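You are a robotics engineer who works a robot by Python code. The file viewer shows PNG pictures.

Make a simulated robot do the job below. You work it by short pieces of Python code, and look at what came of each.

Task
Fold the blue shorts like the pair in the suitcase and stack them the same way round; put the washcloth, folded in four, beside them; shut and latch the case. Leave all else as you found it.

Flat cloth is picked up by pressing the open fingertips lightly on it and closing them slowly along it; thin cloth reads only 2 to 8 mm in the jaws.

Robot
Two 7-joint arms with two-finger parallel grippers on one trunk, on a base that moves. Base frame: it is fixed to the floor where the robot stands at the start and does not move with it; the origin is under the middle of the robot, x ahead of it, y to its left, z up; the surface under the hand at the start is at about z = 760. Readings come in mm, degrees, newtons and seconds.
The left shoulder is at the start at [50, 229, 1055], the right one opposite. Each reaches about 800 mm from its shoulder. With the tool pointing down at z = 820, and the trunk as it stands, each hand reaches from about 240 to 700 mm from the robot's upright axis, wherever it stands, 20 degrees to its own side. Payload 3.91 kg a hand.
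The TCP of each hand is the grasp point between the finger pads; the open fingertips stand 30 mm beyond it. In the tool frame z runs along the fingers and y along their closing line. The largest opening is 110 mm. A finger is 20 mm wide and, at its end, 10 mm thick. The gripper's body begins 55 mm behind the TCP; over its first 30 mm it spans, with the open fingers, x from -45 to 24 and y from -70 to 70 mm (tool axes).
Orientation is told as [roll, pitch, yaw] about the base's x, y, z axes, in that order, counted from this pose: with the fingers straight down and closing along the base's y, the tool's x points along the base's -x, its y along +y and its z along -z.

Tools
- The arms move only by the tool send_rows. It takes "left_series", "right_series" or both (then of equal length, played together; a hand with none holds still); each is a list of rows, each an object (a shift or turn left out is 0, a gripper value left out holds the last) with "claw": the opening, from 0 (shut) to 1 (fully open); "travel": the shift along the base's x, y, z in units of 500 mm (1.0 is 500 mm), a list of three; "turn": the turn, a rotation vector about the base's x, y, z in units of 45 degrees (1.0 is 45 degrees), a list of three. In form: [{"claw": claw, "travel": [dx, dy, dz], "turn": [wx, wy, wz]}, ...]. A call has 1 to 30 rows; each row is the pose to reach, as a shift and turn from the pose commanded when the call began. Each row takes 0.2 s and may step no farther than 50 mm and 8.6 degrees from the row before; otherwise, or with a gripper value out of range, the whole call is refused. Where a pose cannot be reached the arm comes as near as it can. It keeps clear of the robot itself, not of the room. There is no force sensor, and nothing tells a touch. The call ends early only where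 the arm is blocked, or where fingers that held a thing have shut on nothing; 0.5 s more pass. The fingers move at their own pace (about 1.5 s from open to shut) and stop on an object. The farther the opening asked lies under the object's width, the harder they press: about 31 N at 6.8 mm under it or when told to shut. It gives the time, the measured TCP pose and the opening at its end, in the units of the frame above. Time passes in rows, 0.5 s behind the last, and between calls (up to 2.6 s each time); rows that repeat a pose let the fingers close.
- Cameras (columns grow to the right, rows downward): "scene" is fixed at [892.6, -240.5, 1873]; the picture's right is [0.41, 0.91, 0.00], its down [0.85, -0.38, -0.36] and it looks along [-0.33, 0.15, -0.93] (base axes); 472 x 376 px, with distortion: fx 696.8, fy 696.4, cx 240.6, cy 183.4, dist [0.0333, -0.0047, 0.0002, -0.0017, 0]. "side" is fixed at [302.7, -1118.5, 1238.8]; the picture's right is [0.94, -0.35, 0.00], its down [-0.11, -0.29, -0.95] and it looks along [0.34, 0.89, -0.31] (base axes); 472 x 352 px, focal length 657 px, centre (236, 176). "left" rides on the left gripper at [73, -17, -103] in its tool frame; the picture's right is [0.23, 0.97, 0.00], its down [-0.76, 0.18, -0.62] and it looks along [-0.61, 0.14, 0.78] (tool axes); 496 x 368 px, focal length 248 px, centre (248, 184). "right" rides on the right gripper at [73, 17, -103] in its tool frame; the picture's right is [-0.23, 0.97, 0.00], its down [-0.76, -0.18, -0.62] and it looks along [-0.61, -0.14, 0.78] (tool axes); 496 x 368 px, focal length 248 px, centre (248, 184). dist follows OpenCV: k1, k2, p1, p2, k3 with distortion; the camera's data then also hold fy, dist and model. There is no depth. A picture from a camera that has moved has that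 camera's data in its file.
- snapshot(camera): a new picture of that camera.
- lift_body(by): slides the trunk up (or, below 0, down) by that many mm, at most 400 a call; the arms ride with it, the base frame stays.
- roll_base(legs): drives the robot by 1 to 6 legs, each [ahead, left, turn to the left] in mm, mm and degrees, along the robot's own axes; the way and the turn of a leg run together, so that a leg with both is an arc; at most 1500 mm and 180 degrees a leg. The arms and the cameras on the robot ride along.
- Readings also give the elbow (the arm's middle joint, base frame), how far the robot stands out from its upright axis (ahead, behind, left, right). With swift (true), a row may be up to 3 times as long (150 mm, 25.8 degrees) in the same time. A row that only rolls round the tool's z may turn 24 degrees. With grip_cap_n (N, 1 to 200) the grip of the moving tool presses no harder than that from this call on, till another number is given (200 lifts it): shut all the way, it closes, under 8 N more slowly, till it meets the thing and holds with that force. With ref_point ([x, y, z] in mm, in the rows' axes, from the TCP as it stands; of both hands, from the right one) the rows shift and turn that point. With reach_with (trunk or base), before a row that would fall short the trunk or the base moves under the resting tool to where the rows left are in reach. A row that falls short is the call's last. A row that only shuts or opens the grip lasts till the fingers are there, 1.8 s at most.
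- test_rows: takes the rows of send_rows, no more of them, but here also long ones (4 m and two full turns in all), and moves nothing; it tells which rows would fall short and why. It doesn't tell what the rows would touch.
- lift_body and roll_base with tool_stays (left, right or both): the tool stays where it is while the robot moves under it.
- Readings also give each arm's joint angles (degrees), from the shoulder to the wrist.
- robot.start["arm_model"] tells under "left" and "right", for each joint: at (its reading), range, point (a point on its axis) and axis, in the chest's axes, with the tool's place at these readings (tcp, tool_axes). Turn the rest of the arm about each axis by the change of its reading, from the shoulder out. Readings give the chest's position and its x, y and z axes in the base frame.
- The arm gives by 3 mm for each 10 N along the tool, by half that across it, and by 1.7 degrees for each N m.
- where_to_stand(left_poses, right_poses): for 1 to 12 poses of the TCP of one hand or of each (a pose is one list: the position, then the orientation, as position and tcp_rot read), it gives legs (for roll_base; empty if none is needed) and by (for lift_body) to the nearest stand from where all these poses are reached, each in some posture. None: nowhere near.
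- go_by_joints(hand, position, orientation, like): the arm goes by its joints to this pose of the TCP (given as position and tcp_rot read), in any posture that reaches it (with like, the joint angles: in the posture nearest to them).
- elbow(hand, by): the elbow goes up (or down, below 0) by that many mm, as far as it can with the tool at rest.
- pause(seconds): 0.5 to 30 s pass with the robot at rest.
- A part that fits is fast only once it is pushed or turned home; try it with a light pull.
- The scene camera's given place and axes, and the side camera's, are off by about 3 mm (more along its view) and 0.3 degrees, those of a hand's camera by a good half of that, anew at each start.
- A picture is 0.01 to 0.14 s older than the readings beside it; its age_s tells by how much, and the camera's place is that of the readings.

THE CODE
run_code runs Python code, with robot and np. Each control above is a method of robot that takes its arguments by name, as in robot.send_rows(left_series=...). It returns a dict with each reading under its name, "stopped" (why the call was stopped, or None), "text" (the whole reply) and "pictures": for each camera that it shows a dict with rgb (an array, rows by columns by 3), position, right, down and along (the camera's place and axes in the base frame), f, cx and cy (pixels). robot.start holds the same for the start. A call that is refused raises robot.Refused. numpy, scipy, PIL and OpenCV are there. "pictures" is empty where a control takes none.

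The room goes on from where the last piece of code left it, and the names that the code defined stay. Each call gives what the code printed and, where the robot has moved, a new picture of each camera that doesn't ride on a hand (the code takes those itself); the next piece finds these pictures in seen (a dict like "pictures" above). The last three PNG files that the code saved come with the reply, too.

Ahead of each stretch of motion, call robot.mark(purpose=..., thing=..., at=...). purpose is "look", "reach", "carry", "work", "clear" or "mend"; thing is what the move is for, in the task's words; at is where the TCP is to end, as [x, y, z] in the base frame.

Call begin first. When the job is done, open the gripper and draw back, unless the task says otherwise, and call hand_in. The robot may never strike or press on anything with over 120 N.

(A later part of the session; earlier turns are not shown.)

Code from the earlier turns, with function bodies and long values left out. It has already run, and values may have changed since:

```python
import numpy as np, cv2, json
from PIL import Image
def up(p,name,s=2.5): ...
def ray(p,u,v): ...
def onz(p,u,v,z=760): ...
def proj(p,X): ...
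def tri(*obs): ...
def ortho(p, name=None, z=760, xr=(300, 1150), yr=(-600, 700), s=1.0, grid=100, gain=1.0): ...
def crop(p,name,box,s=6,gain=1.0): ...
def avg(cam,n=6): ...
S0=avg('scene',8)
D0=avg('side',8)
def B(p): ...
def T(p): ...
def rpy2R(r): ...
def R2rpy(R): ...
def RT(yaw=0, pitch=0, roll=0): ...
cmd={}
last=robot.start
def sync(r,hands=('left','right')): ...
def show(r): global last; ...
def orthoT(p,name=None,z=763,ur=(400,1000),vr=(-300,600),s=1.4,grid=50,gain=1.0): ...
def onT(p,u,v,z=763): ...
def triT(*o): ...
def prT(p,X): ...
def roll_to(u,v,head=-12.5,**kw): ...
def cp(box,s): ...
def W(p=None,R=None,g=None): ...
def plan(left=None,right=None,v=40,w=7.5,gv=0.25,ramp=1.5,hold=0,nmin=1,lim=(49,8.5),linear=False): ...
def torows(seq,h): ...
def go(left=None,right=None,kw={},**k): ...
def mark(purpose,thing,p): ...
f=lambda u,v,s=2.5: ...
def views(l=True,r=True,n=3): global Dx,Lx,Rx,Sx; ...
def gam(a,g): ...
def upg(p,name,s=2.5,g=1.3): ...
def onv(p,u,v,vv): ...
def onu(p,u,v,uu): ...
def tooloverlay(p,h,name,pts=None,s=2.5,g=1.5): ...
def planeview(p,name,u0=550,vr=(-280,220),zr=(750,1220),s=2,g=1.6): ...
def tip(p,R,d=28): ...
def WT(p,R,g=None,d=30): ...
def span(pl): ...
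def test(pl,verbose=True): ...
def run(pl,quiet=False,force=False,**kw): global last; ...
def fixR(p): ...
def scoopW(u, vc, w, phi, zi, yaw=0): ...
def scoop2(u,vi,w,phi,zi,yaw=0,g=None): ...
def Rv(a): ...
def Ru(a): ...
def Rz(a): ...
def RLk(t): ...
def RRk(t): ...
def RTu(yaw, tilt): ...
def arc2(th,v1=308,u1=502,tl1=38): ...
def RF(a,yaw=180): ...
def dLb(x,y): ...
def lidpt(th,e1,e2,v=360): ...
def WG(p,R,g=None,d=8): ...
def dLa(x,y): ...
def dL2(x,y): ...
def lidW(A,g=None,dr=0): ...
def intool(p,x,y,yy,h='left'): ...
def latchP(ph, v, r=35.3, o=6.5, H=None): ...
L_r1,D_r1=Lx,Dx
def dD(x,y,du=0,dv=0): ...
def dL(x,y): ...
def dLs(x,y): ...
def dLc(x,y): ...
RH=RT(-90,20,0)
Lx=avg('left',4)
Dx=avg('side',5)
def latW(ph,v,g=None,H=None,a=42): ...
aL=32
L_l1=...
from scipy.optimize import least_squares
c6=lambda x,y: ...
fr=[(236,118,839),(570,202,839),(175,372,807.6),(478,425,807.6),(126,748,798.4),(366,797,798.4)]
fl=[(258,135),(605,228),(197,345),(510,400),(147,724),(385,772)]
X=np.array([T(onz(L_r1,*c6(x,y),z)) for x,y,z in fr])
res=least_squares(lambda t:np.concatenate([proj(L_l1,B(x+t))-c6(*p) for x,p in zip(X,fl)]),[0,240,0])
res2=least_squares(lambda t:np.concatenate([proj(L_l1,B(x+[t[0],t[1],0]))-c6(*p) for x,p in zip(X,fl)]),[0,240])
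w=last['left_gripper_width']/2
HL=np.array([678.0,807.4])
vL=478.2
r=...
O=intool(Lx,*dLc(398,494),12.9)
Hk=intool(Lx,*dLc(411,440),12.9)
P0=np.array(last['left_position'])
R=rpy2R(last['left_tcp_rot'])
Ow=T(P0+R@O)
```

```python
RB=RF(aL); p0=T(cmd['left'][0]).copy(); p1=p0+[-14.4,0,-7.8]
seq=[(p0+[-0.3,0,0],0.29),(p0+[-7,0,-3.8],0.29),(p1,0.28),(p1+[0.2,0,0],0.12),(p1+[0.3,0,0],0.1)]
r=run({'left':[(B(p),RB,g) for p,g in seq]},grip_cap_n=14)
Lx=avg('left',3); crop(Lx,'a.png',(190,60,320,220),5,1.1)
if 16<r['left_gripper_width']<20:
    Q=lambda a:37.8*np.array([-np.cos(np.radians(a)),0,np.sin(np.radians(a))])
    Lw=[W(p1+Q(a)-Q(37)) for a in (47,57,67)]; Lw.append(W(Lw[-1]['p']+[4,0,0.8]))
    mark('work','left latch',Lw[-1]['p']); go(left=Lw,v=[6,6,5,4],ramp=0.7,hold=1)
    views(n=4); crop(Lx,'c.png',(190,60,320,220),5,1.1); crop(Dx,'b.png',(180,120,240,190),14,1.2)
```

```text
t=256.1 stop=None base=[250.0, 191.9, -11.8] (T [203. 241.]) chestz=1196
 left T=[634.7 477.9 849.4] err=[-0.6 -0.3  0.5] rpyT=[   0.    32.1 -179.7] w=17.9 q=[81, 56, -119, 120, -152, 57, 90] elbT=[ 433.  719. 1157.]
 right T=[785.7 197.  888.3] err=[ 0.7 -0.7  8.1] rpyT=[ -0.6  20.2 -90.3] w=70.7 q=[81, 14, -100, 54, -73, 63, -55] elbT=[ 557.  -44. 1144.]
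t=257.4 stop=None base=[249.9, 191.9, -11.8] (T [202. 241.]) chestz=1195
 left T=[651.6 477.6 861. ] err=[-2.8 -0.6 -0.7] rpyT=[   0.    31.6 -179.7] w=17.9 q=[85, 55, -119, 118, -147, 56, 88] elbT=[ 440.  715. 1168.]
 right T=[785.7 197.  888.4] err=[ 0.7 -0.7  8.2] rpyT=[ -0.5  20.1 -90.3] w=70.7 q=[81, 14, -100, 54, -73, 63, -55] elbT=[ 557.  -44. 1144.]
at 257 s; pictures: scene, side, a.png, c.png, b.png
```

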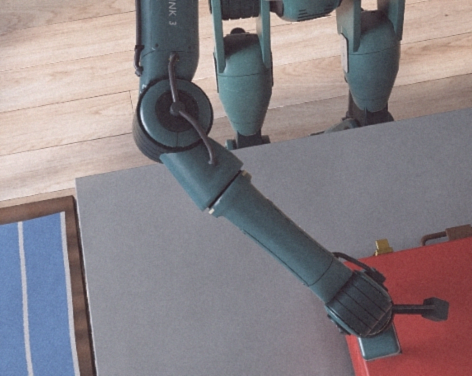

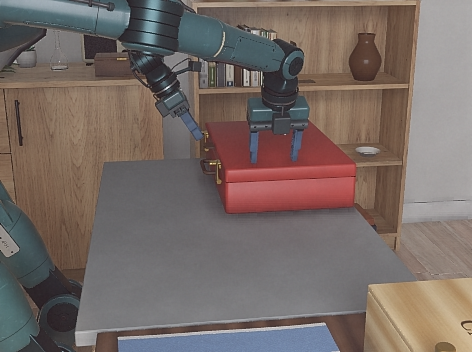

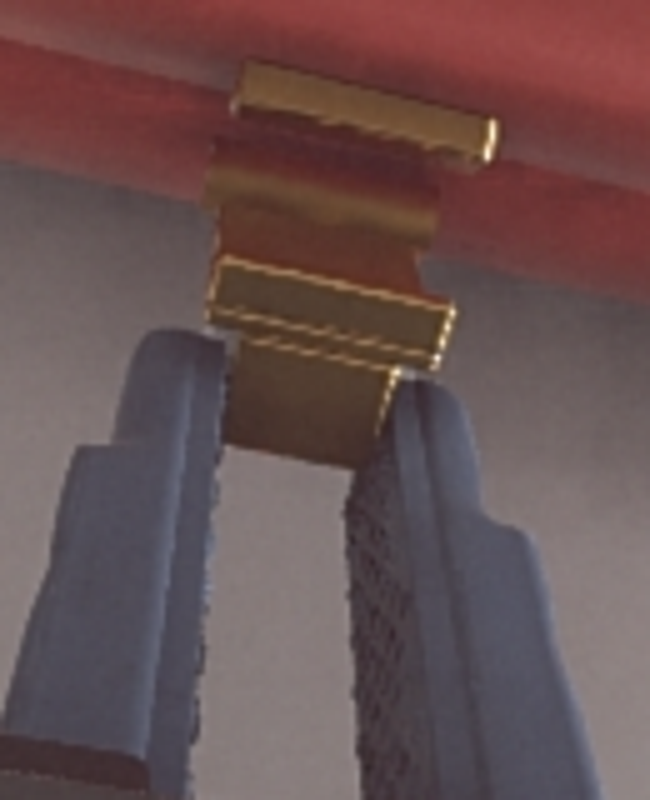

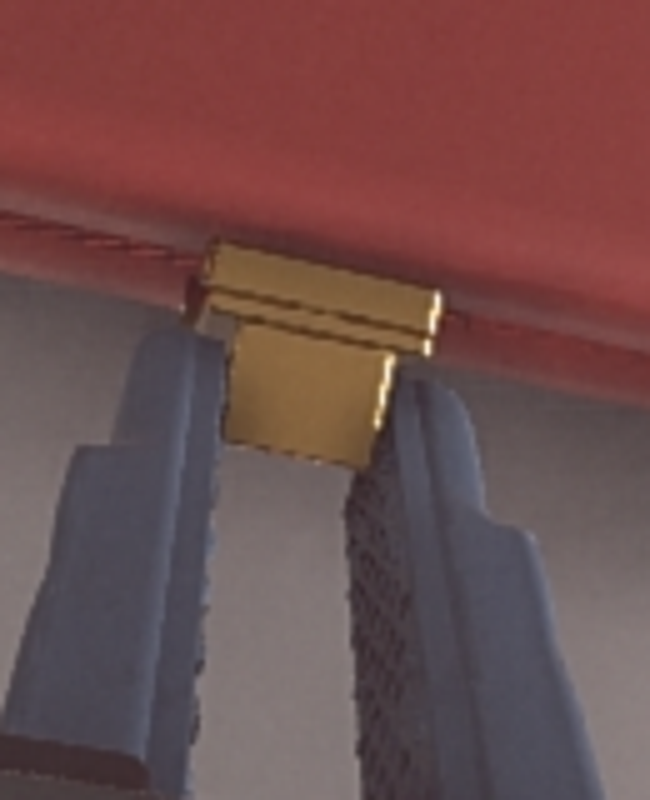

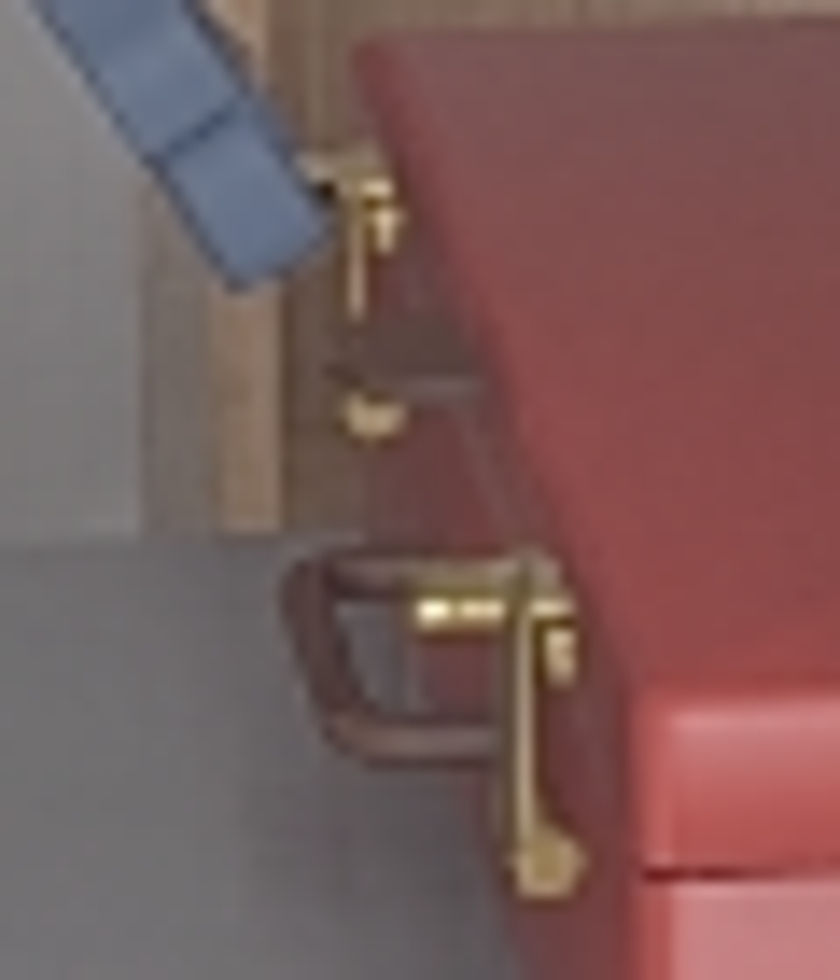

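```python
L_h1=Lx; p0=T(cmd['left'][0]).copy()
go(left=[W(p0+[2.3,0,-0.8])],v=4,ramp=0.5,hold=1)
Lx=avg('left',4); Dx=avg('side',5)
a=cv2.resize(L_h1['rgb'][90:160,215:295],None,fx=7,fy=7,interpolation=cv2.INTER_CUBIC); b=cv2.resize(Lx['rgb'][90:160,215:295],None,fx=7,fy=7,interpolation=cv2.INTER_CUBIC)
Image.fromarray(np.hstack([a,b]).astype(np.uint8)).save('a.png'); crop(Dx,'b.png',(190,122,230,190),14,1.2)
```

```text
t=257.9 stop=None base=[249.9, 191.9, -11.8] (T [202. 241.]) chestz=1195
 left T=[652.3 477.8 860.7] err=[-4.3 -0.4 -0.2] rpyT=[  -0.    31.5 -179.7] w=17.9 q=[85, 55, -119, 118, -146, 56, 88] elbT=[ 441.  714. 1168.]
 right T=[785.6 197.1 888.4] err=[ 0.6 -0.6  8.2] rpyT=[ -0.4  20.1 -90.3] w=70.3 q=[81, 14, -100, 54, -73, 63, -55] elbT=[ 557.  -44. 1144.]
at 258 s; pictures: scene, side, a.png, b.png
```

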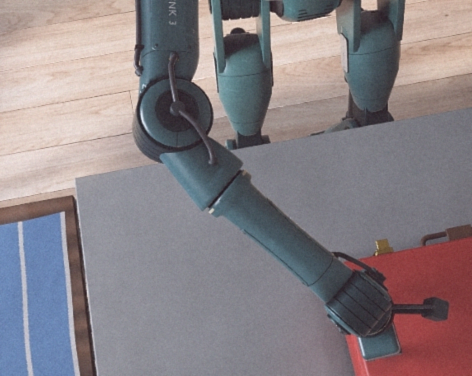

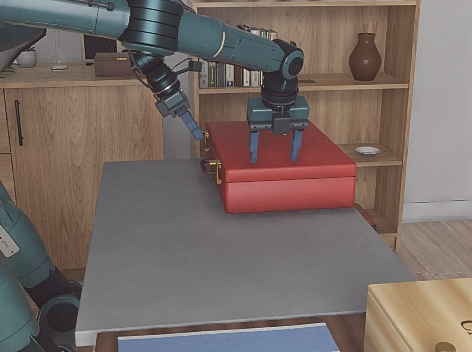

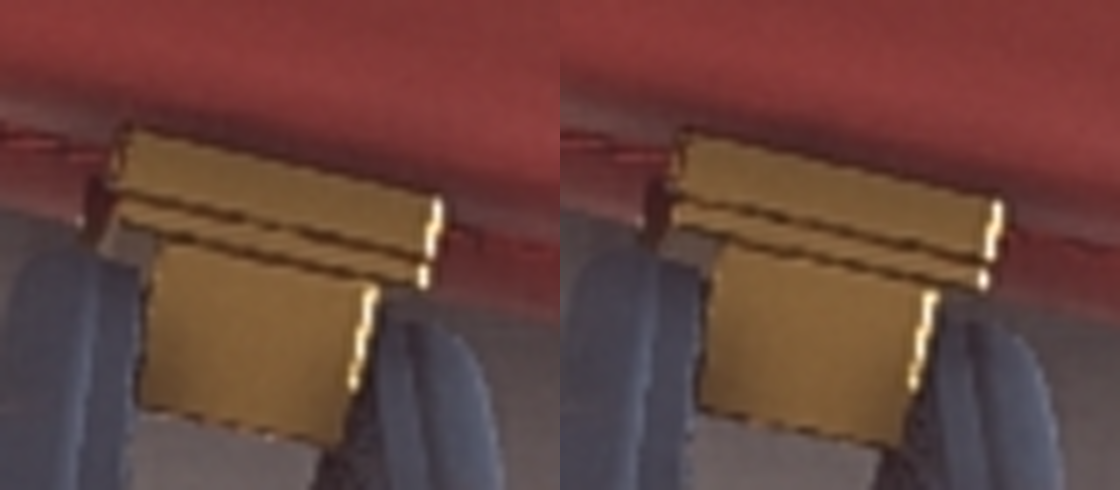

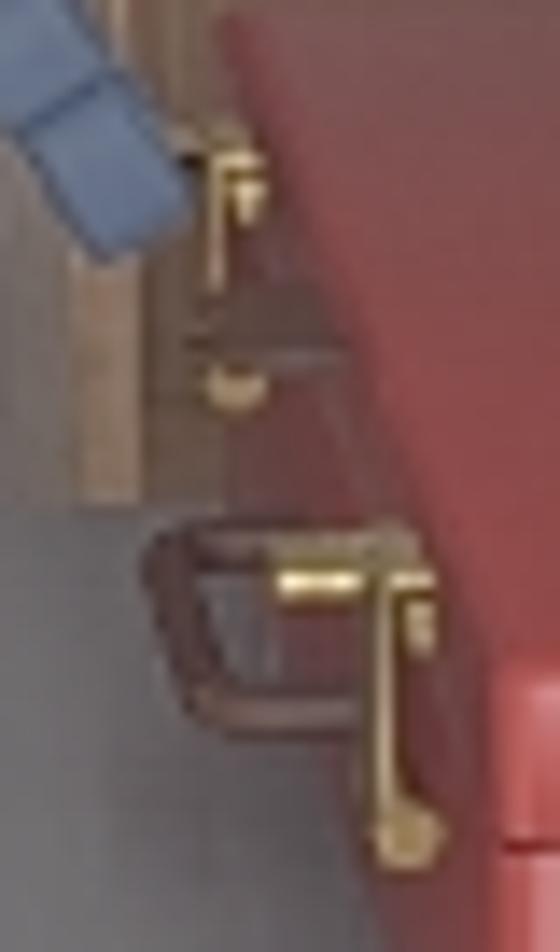

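```python
RC=RF(36); Gt=np.array([671.5,358.7,844.5]); bk=np.array([-np.sin(np.radians(36)),0,np.cos(np.radians(36))])
Lw=[W((652.8,478.2,860.3),RB,0.1),W((651.5,478.2,860.3),RB,0.3),W((628,470,870),RB,0.42),W((628,400,888),RF(34),0.52),WG(Gt+18*bk,RC,0.52,d=7),WG(Gt,RC,0.48,d=7)]
Rw=[WT((785,208,853),RH,0.65),WT((785,208,862),RH,0.65),WT((765,195,890),RH,0.7),WT((660,100,915),RT(-60,12,0),0.85),WT((560,10,910),RT(-35,4,0),1.0),WT((520,-15,905),RT(-25,0,0),1.0)]
pl=plan(left=Lw,right=Rw,v=[8,9,24,40,40,24],gv=0.18,ramp=1.0,hold=1); ok=test(pl)
if ok:
    mark('reach','lid of the case',Lw[-1]['p']); run(pl)
    views(n=5); tooloverlay(Lx,'left','a.png',s=2); crop(Dx,'b.png',(180,120,260,220),10,1.2); D_pre=Dx; L_pre=Lx
```

```text
rows 15 every row is in reach
t=261.6 stop=None base=[250.0, 191.9, -11.8] (T [203. 241.]) chestz=1196
 left T=[657.7 357.6 863.4] err=[-0.3 -1.1  0.3] rpyT=[   0.2   36.1 -179.7] w=53.6 q=[80, 34, -114, 115, -151, 70, 102] elbT=[ 512.  630. 1140.]
 right T=[520.3 -15.5 935.4] err=[ 0.3 -0.5  0.4] rpyT=[ -0.1  -0.1 -25. ] w=107.9 q=[98, 69, -115, 134, -101, 76, -89] elbT=[ 385. -271. 1204.]
at 262 s; pictures: scene, side, a.png, b.png
```

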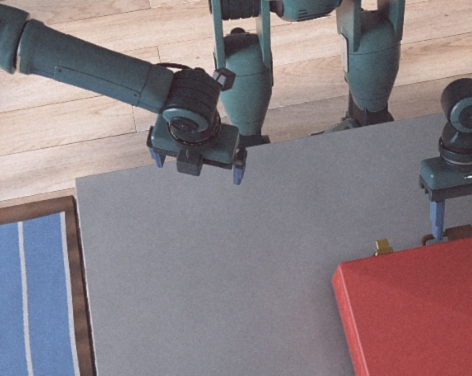

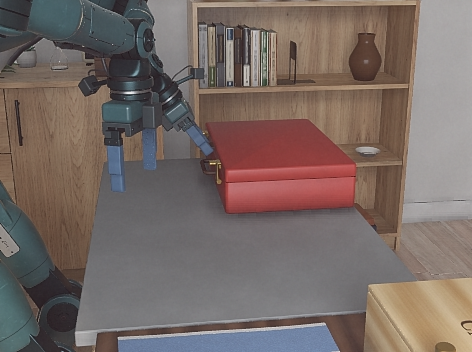

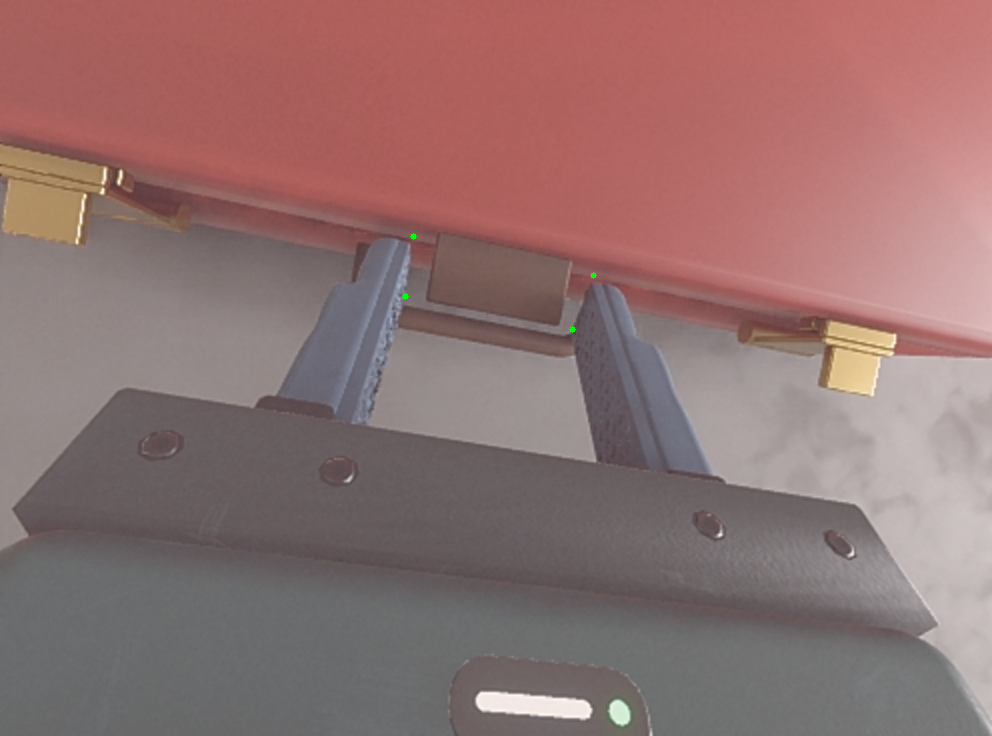

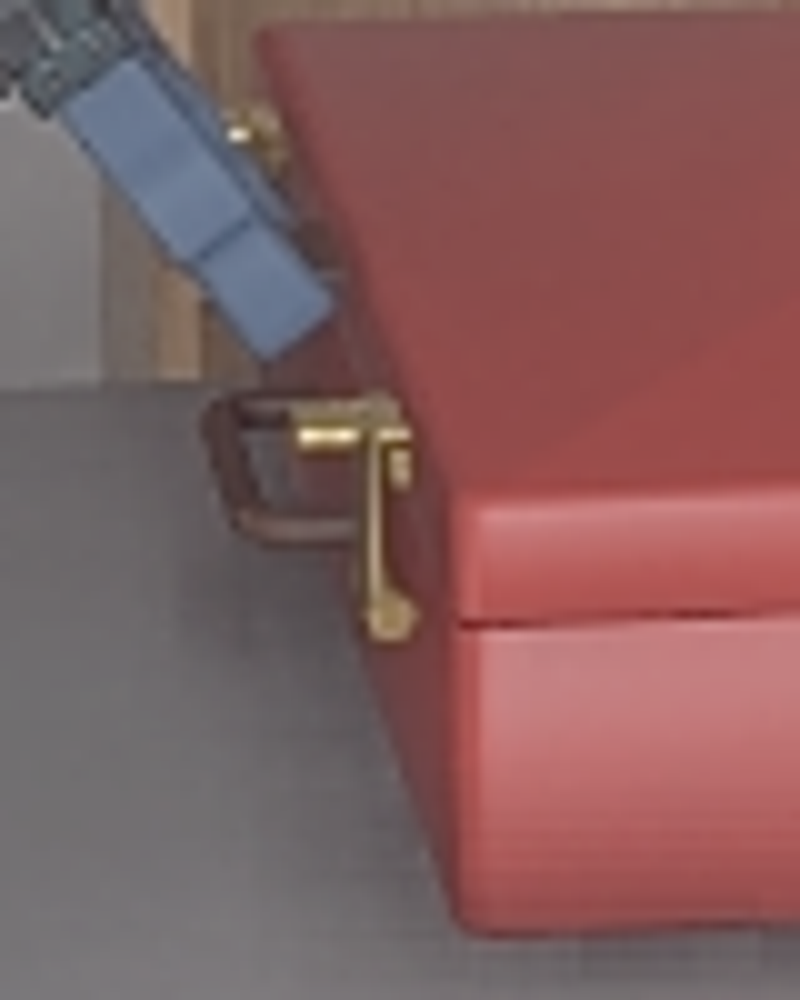

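```python
G1=Gt+[1.2,0,-0.5]
mark('work','lid of the case',WG(G1+[1,0,6],RC,d=7)['p'])
r=go(left=[WG(G1,RC,0.29,d=7)],gv=0.3,ramp=0.5,kw=dict(grip_cap_n=10))
if 36<r['left_gripper_width']<42:
    go(left=[WG(G1+[1,0,6],RC,d=7)],v=4,ramp=0.7)
    views(n=5); D_pull=Dx
    a=cv2.resize(D_pre['rgb'][140:220,195:260],None,fx=9,fy=9,interpolation=cv2.INTER_CUBIC); b=cv2.resize(Dx['rgb'][140:220,195:260],None,fx=9,fy=9,interpolation=cv2.INTER_CUBIC)
    Image.fromarray(np.hstack([a,b]).astype(np.uint8)).save('b.png'); tooloverlay(Lx,'left','a.png',s=2)
```

```text
t=262.8 stop=None base=[250.0, 191.9, -11.8] (T [203. 241.]) chestz=1196
 left T=[658.6 357.9 863.6] err=[-0.5 -0.8  1. ] rpyT=[   0.2   36.1 -179.7] w=39.9 q=[80, 34, -114, 115, -151, 70, 102] elbT=[ 512.  630. 1140.]
 right T=[520.4 -15.4 935.4] err=[ 0.4 -0.4  0.4] rpyT=[ -0.1  -0.1 -25. ] w=107.9 q=[98, 69, -115, 134, -101, 76, -89] elbT=[ 385. -271. 1204.]
t=263.6 stop=None base=[250.0, 191.9, -11.8] (T [203. 241.]) chestz=1196
 left T=[659.5 357.9 867. ] err=[-0.7 -0.8 -1.6] rpyT=[   0.2   35.6 -179.6] w=39.9 q=[80, 34, -114, 115, -149, 70, 101] elbT=[ 511.  631. 1142.]
 right T=[520.5 -15.3 935.4] err=[ 0.5 -0.3  0.4] rpyT=[ -0.1  -0.1 -25. ] w=107.9 q=[98, 69, -115, 134, -101, 76, -89] elbT=[ 385. -271. 1204.]
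at 264 s; pictures: scene, side, b.png, a.png
```

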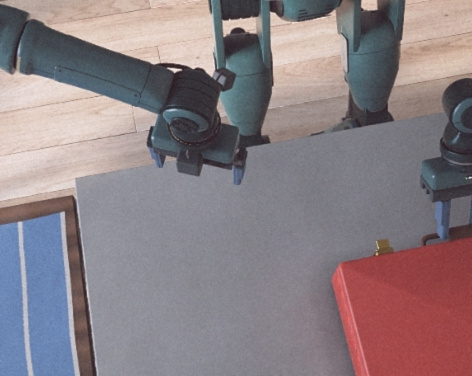

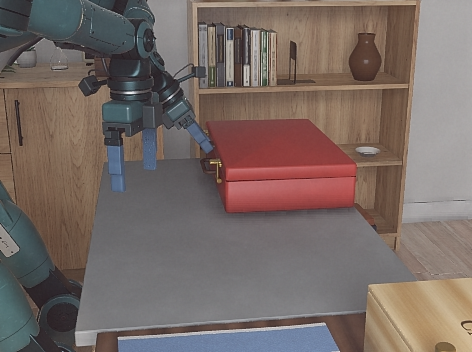

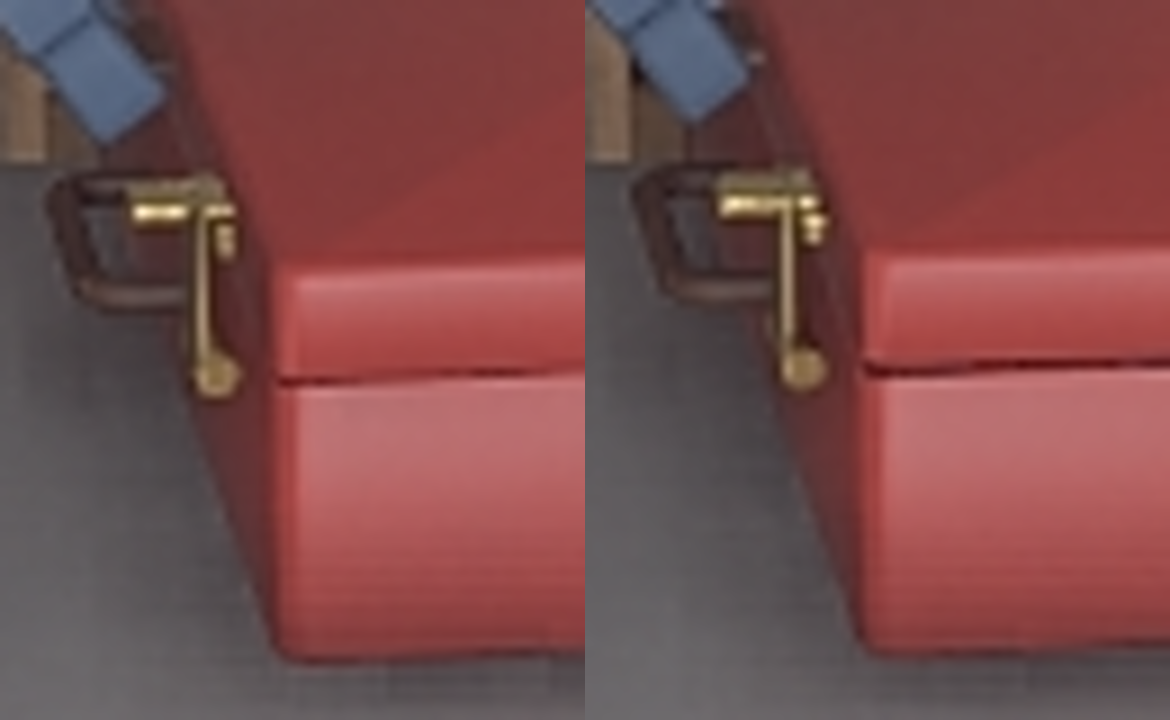

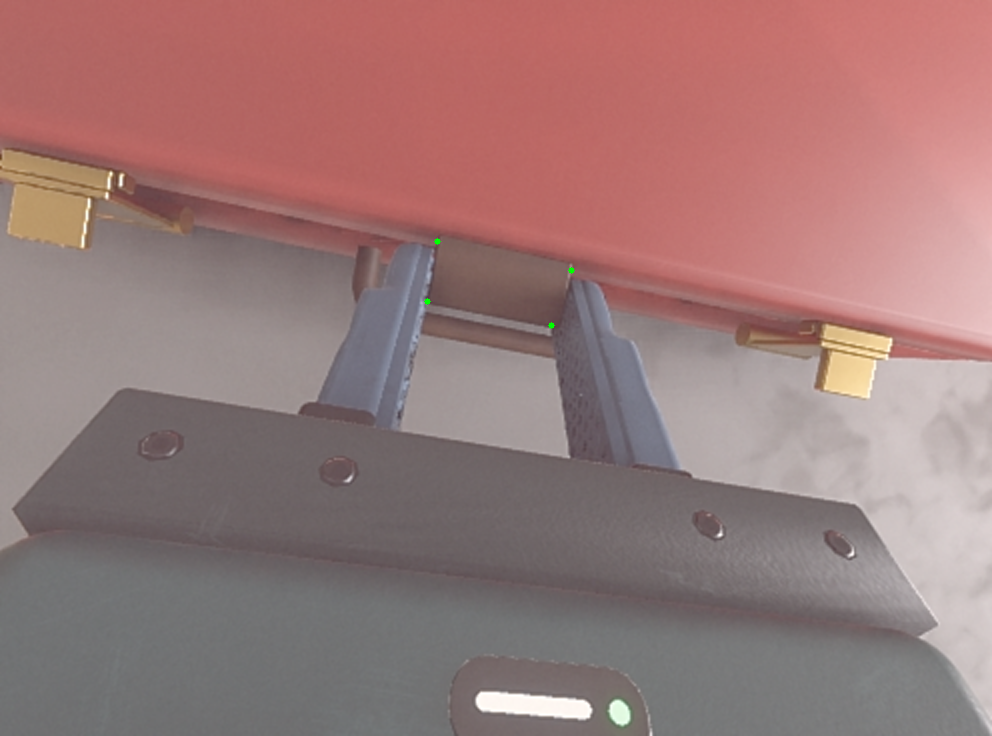

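```python
mark('work','lid of the case',WG(G1,RC,d=7)['p'])
go(left=[WG(G1+[0,0,-0.3],RC,d=7)],v=5,ramp=0.5,kw=dict(quiet=True))
Lw=[WG(G1+[-0.6,0,0],RC,0.5,d=7),WG(G1+35*bk,RF(33),0.7,d=7),W((560,400,950),RF(15),1.0)]
pl=plan(left=Lw,v=[6,22,36],gv=0.2,ramp=1.2,hold=1); ok=test(pl)
if ok:
    mark('clear','lid of the case',Lw[-1]['p']); run(pl)
    views(n=6); tooloverlay(Lx,'left','a.png',s=2); crop(Dx,'b.png',(180,105,370,225),6,1.2)
    a=np.hstack([cv2.resize(S0['rgb'],None,fx=1.5,fy=1.5),cv2.resize(Sx['rgb'],None,fx=1.5,fy=1.5)]); b=np.hstack([cv2.resize(D0['rgb'],None,fx=1.5,fy=1.5),cv2.resize(Dx['rgb'],None,fx=1.5,fy=1.5)])
    Image.fromarray(np.vstack([a,b]).astype(np.uint8)).save('c.png')
```

```text
rows 8 every row is in reach
t=266.1 stop=None base=[250.0, 191.9, -11.8] (T [203. 241.]) chestz=1196
 left T=[559.2 399.6 950.8] err=[-0.8 -0.4  0.8] rpyT=[ 1.000e-01  1.490e+01 -1.798e+02] w=109.8 q=[93, 49, -107, 134, -115, 77, 90] elbT=[ 470.  690. 1201.]
 right T=[520.4 -15.4 935.4] err=[ 0.4 -0.4  0.4] rpyT=[ -0.1  -0.1 -25. ] w=107.9 q=[98, 69, -115, 134, -101, 76, -89] elbT=[ 385. -271. 1204.]
at 266 s; pictures: scene, side, a.png, b.png, c.png
```

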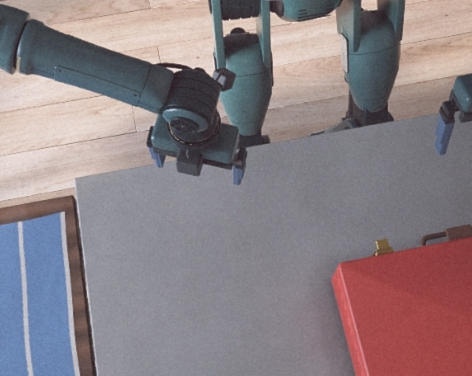

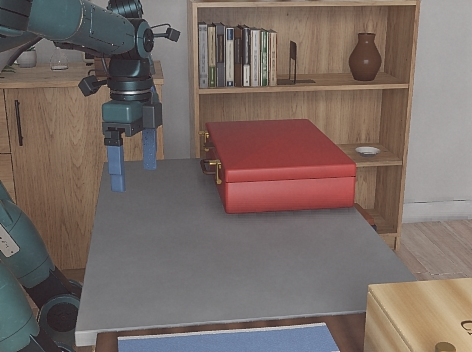

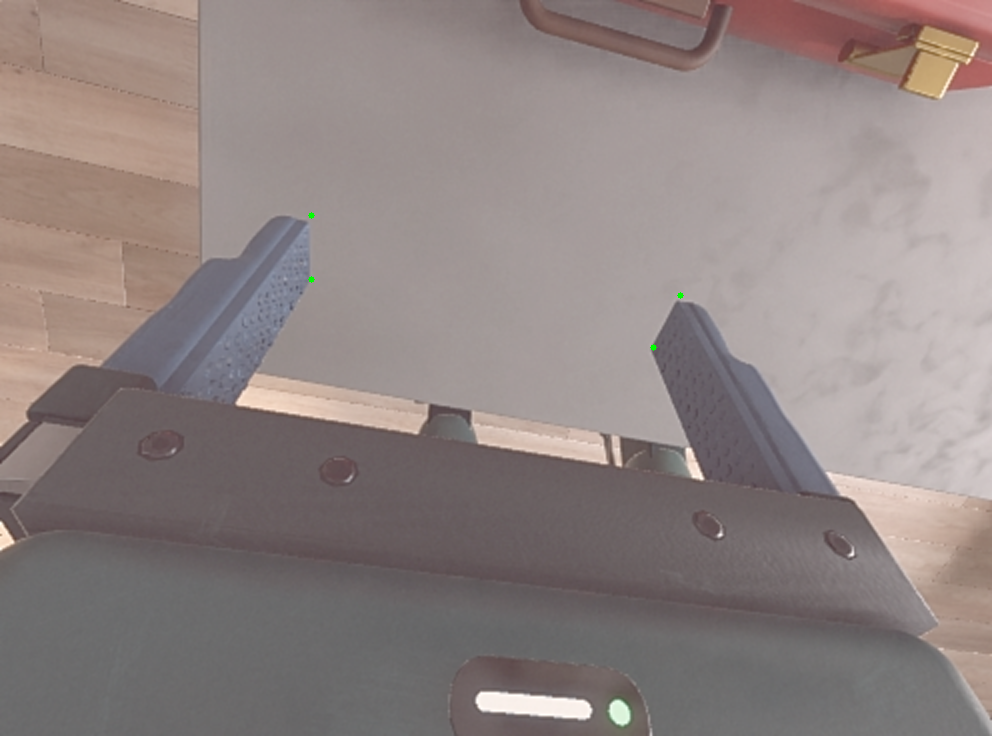

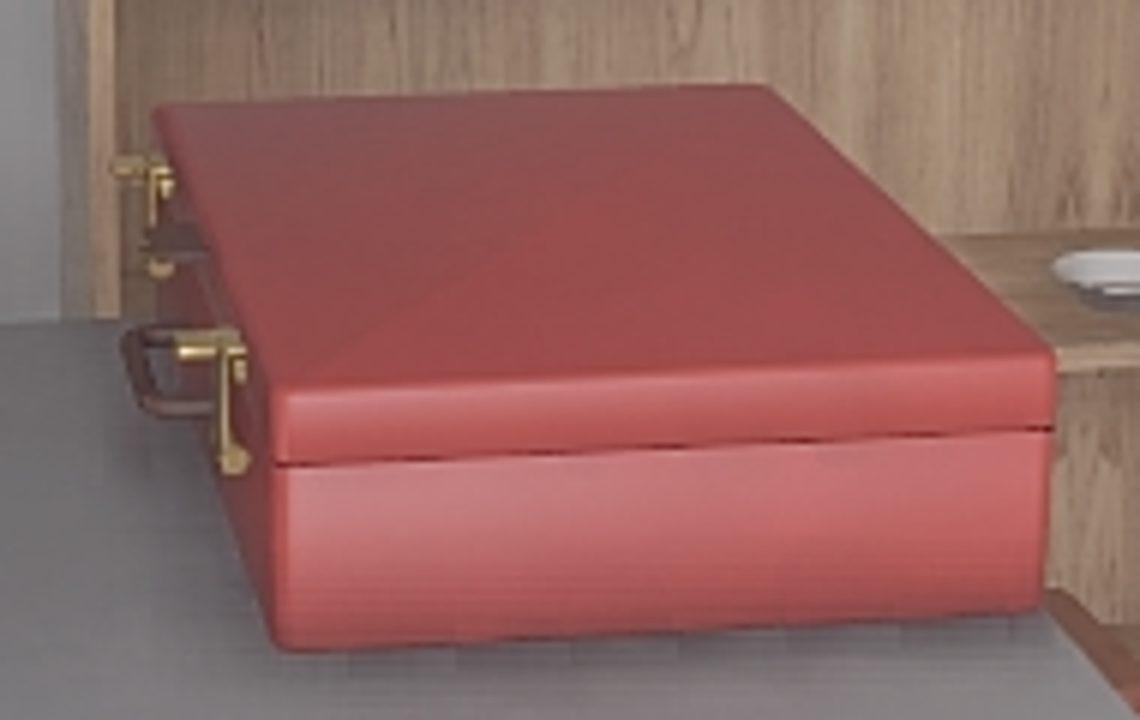

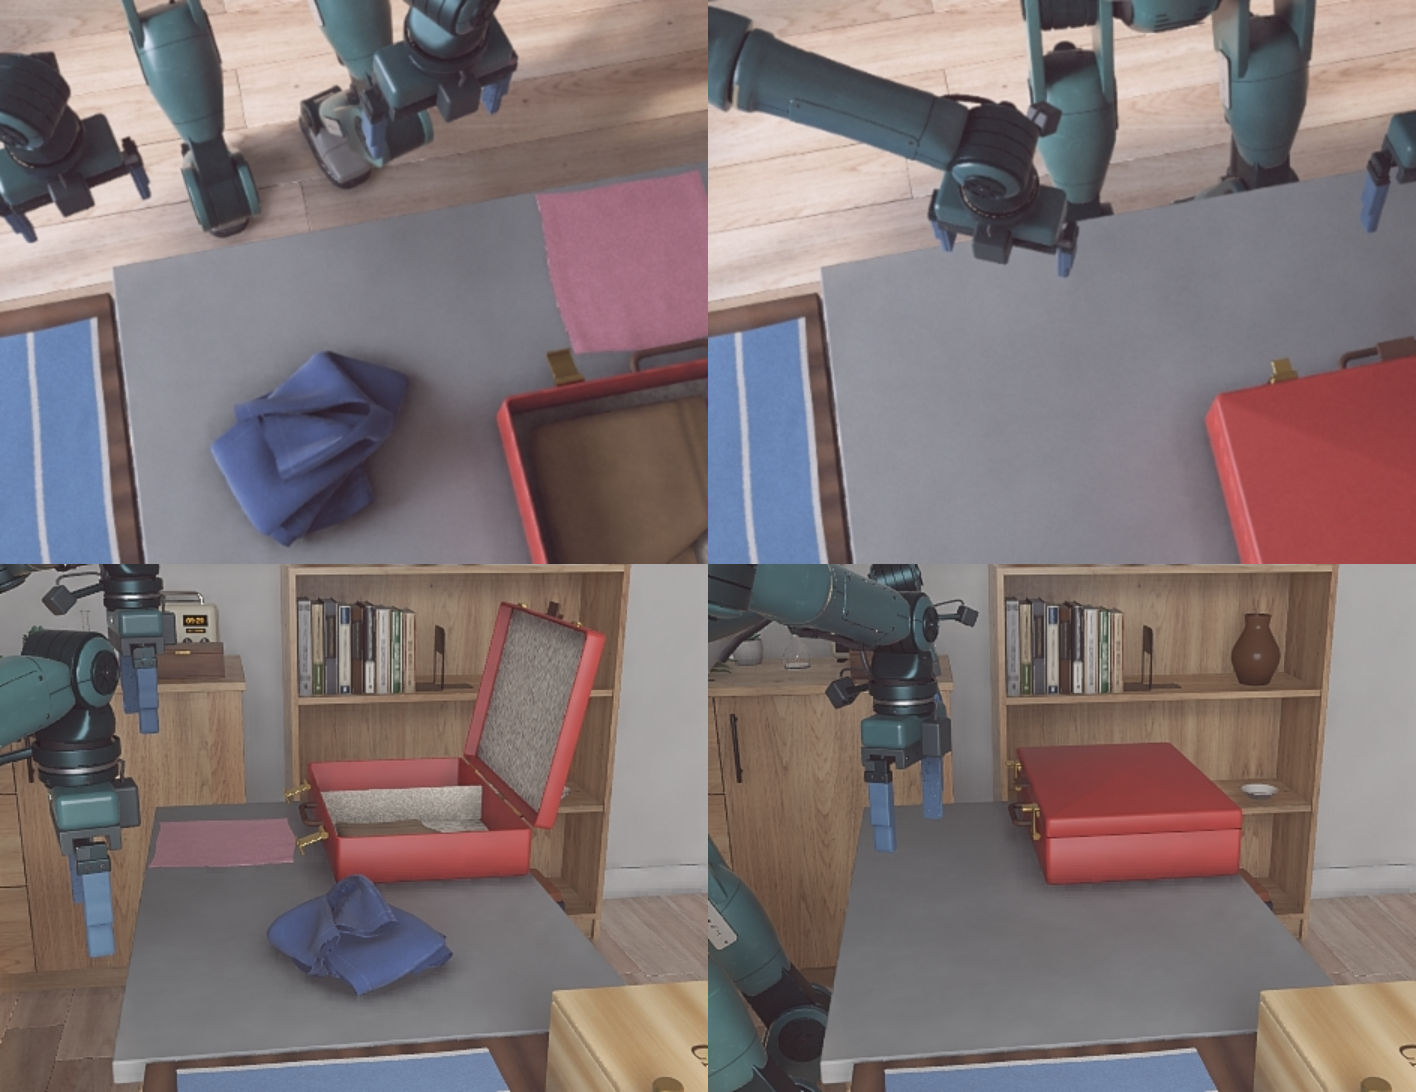

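Request:
hand_in()

```text
Handed in.
```

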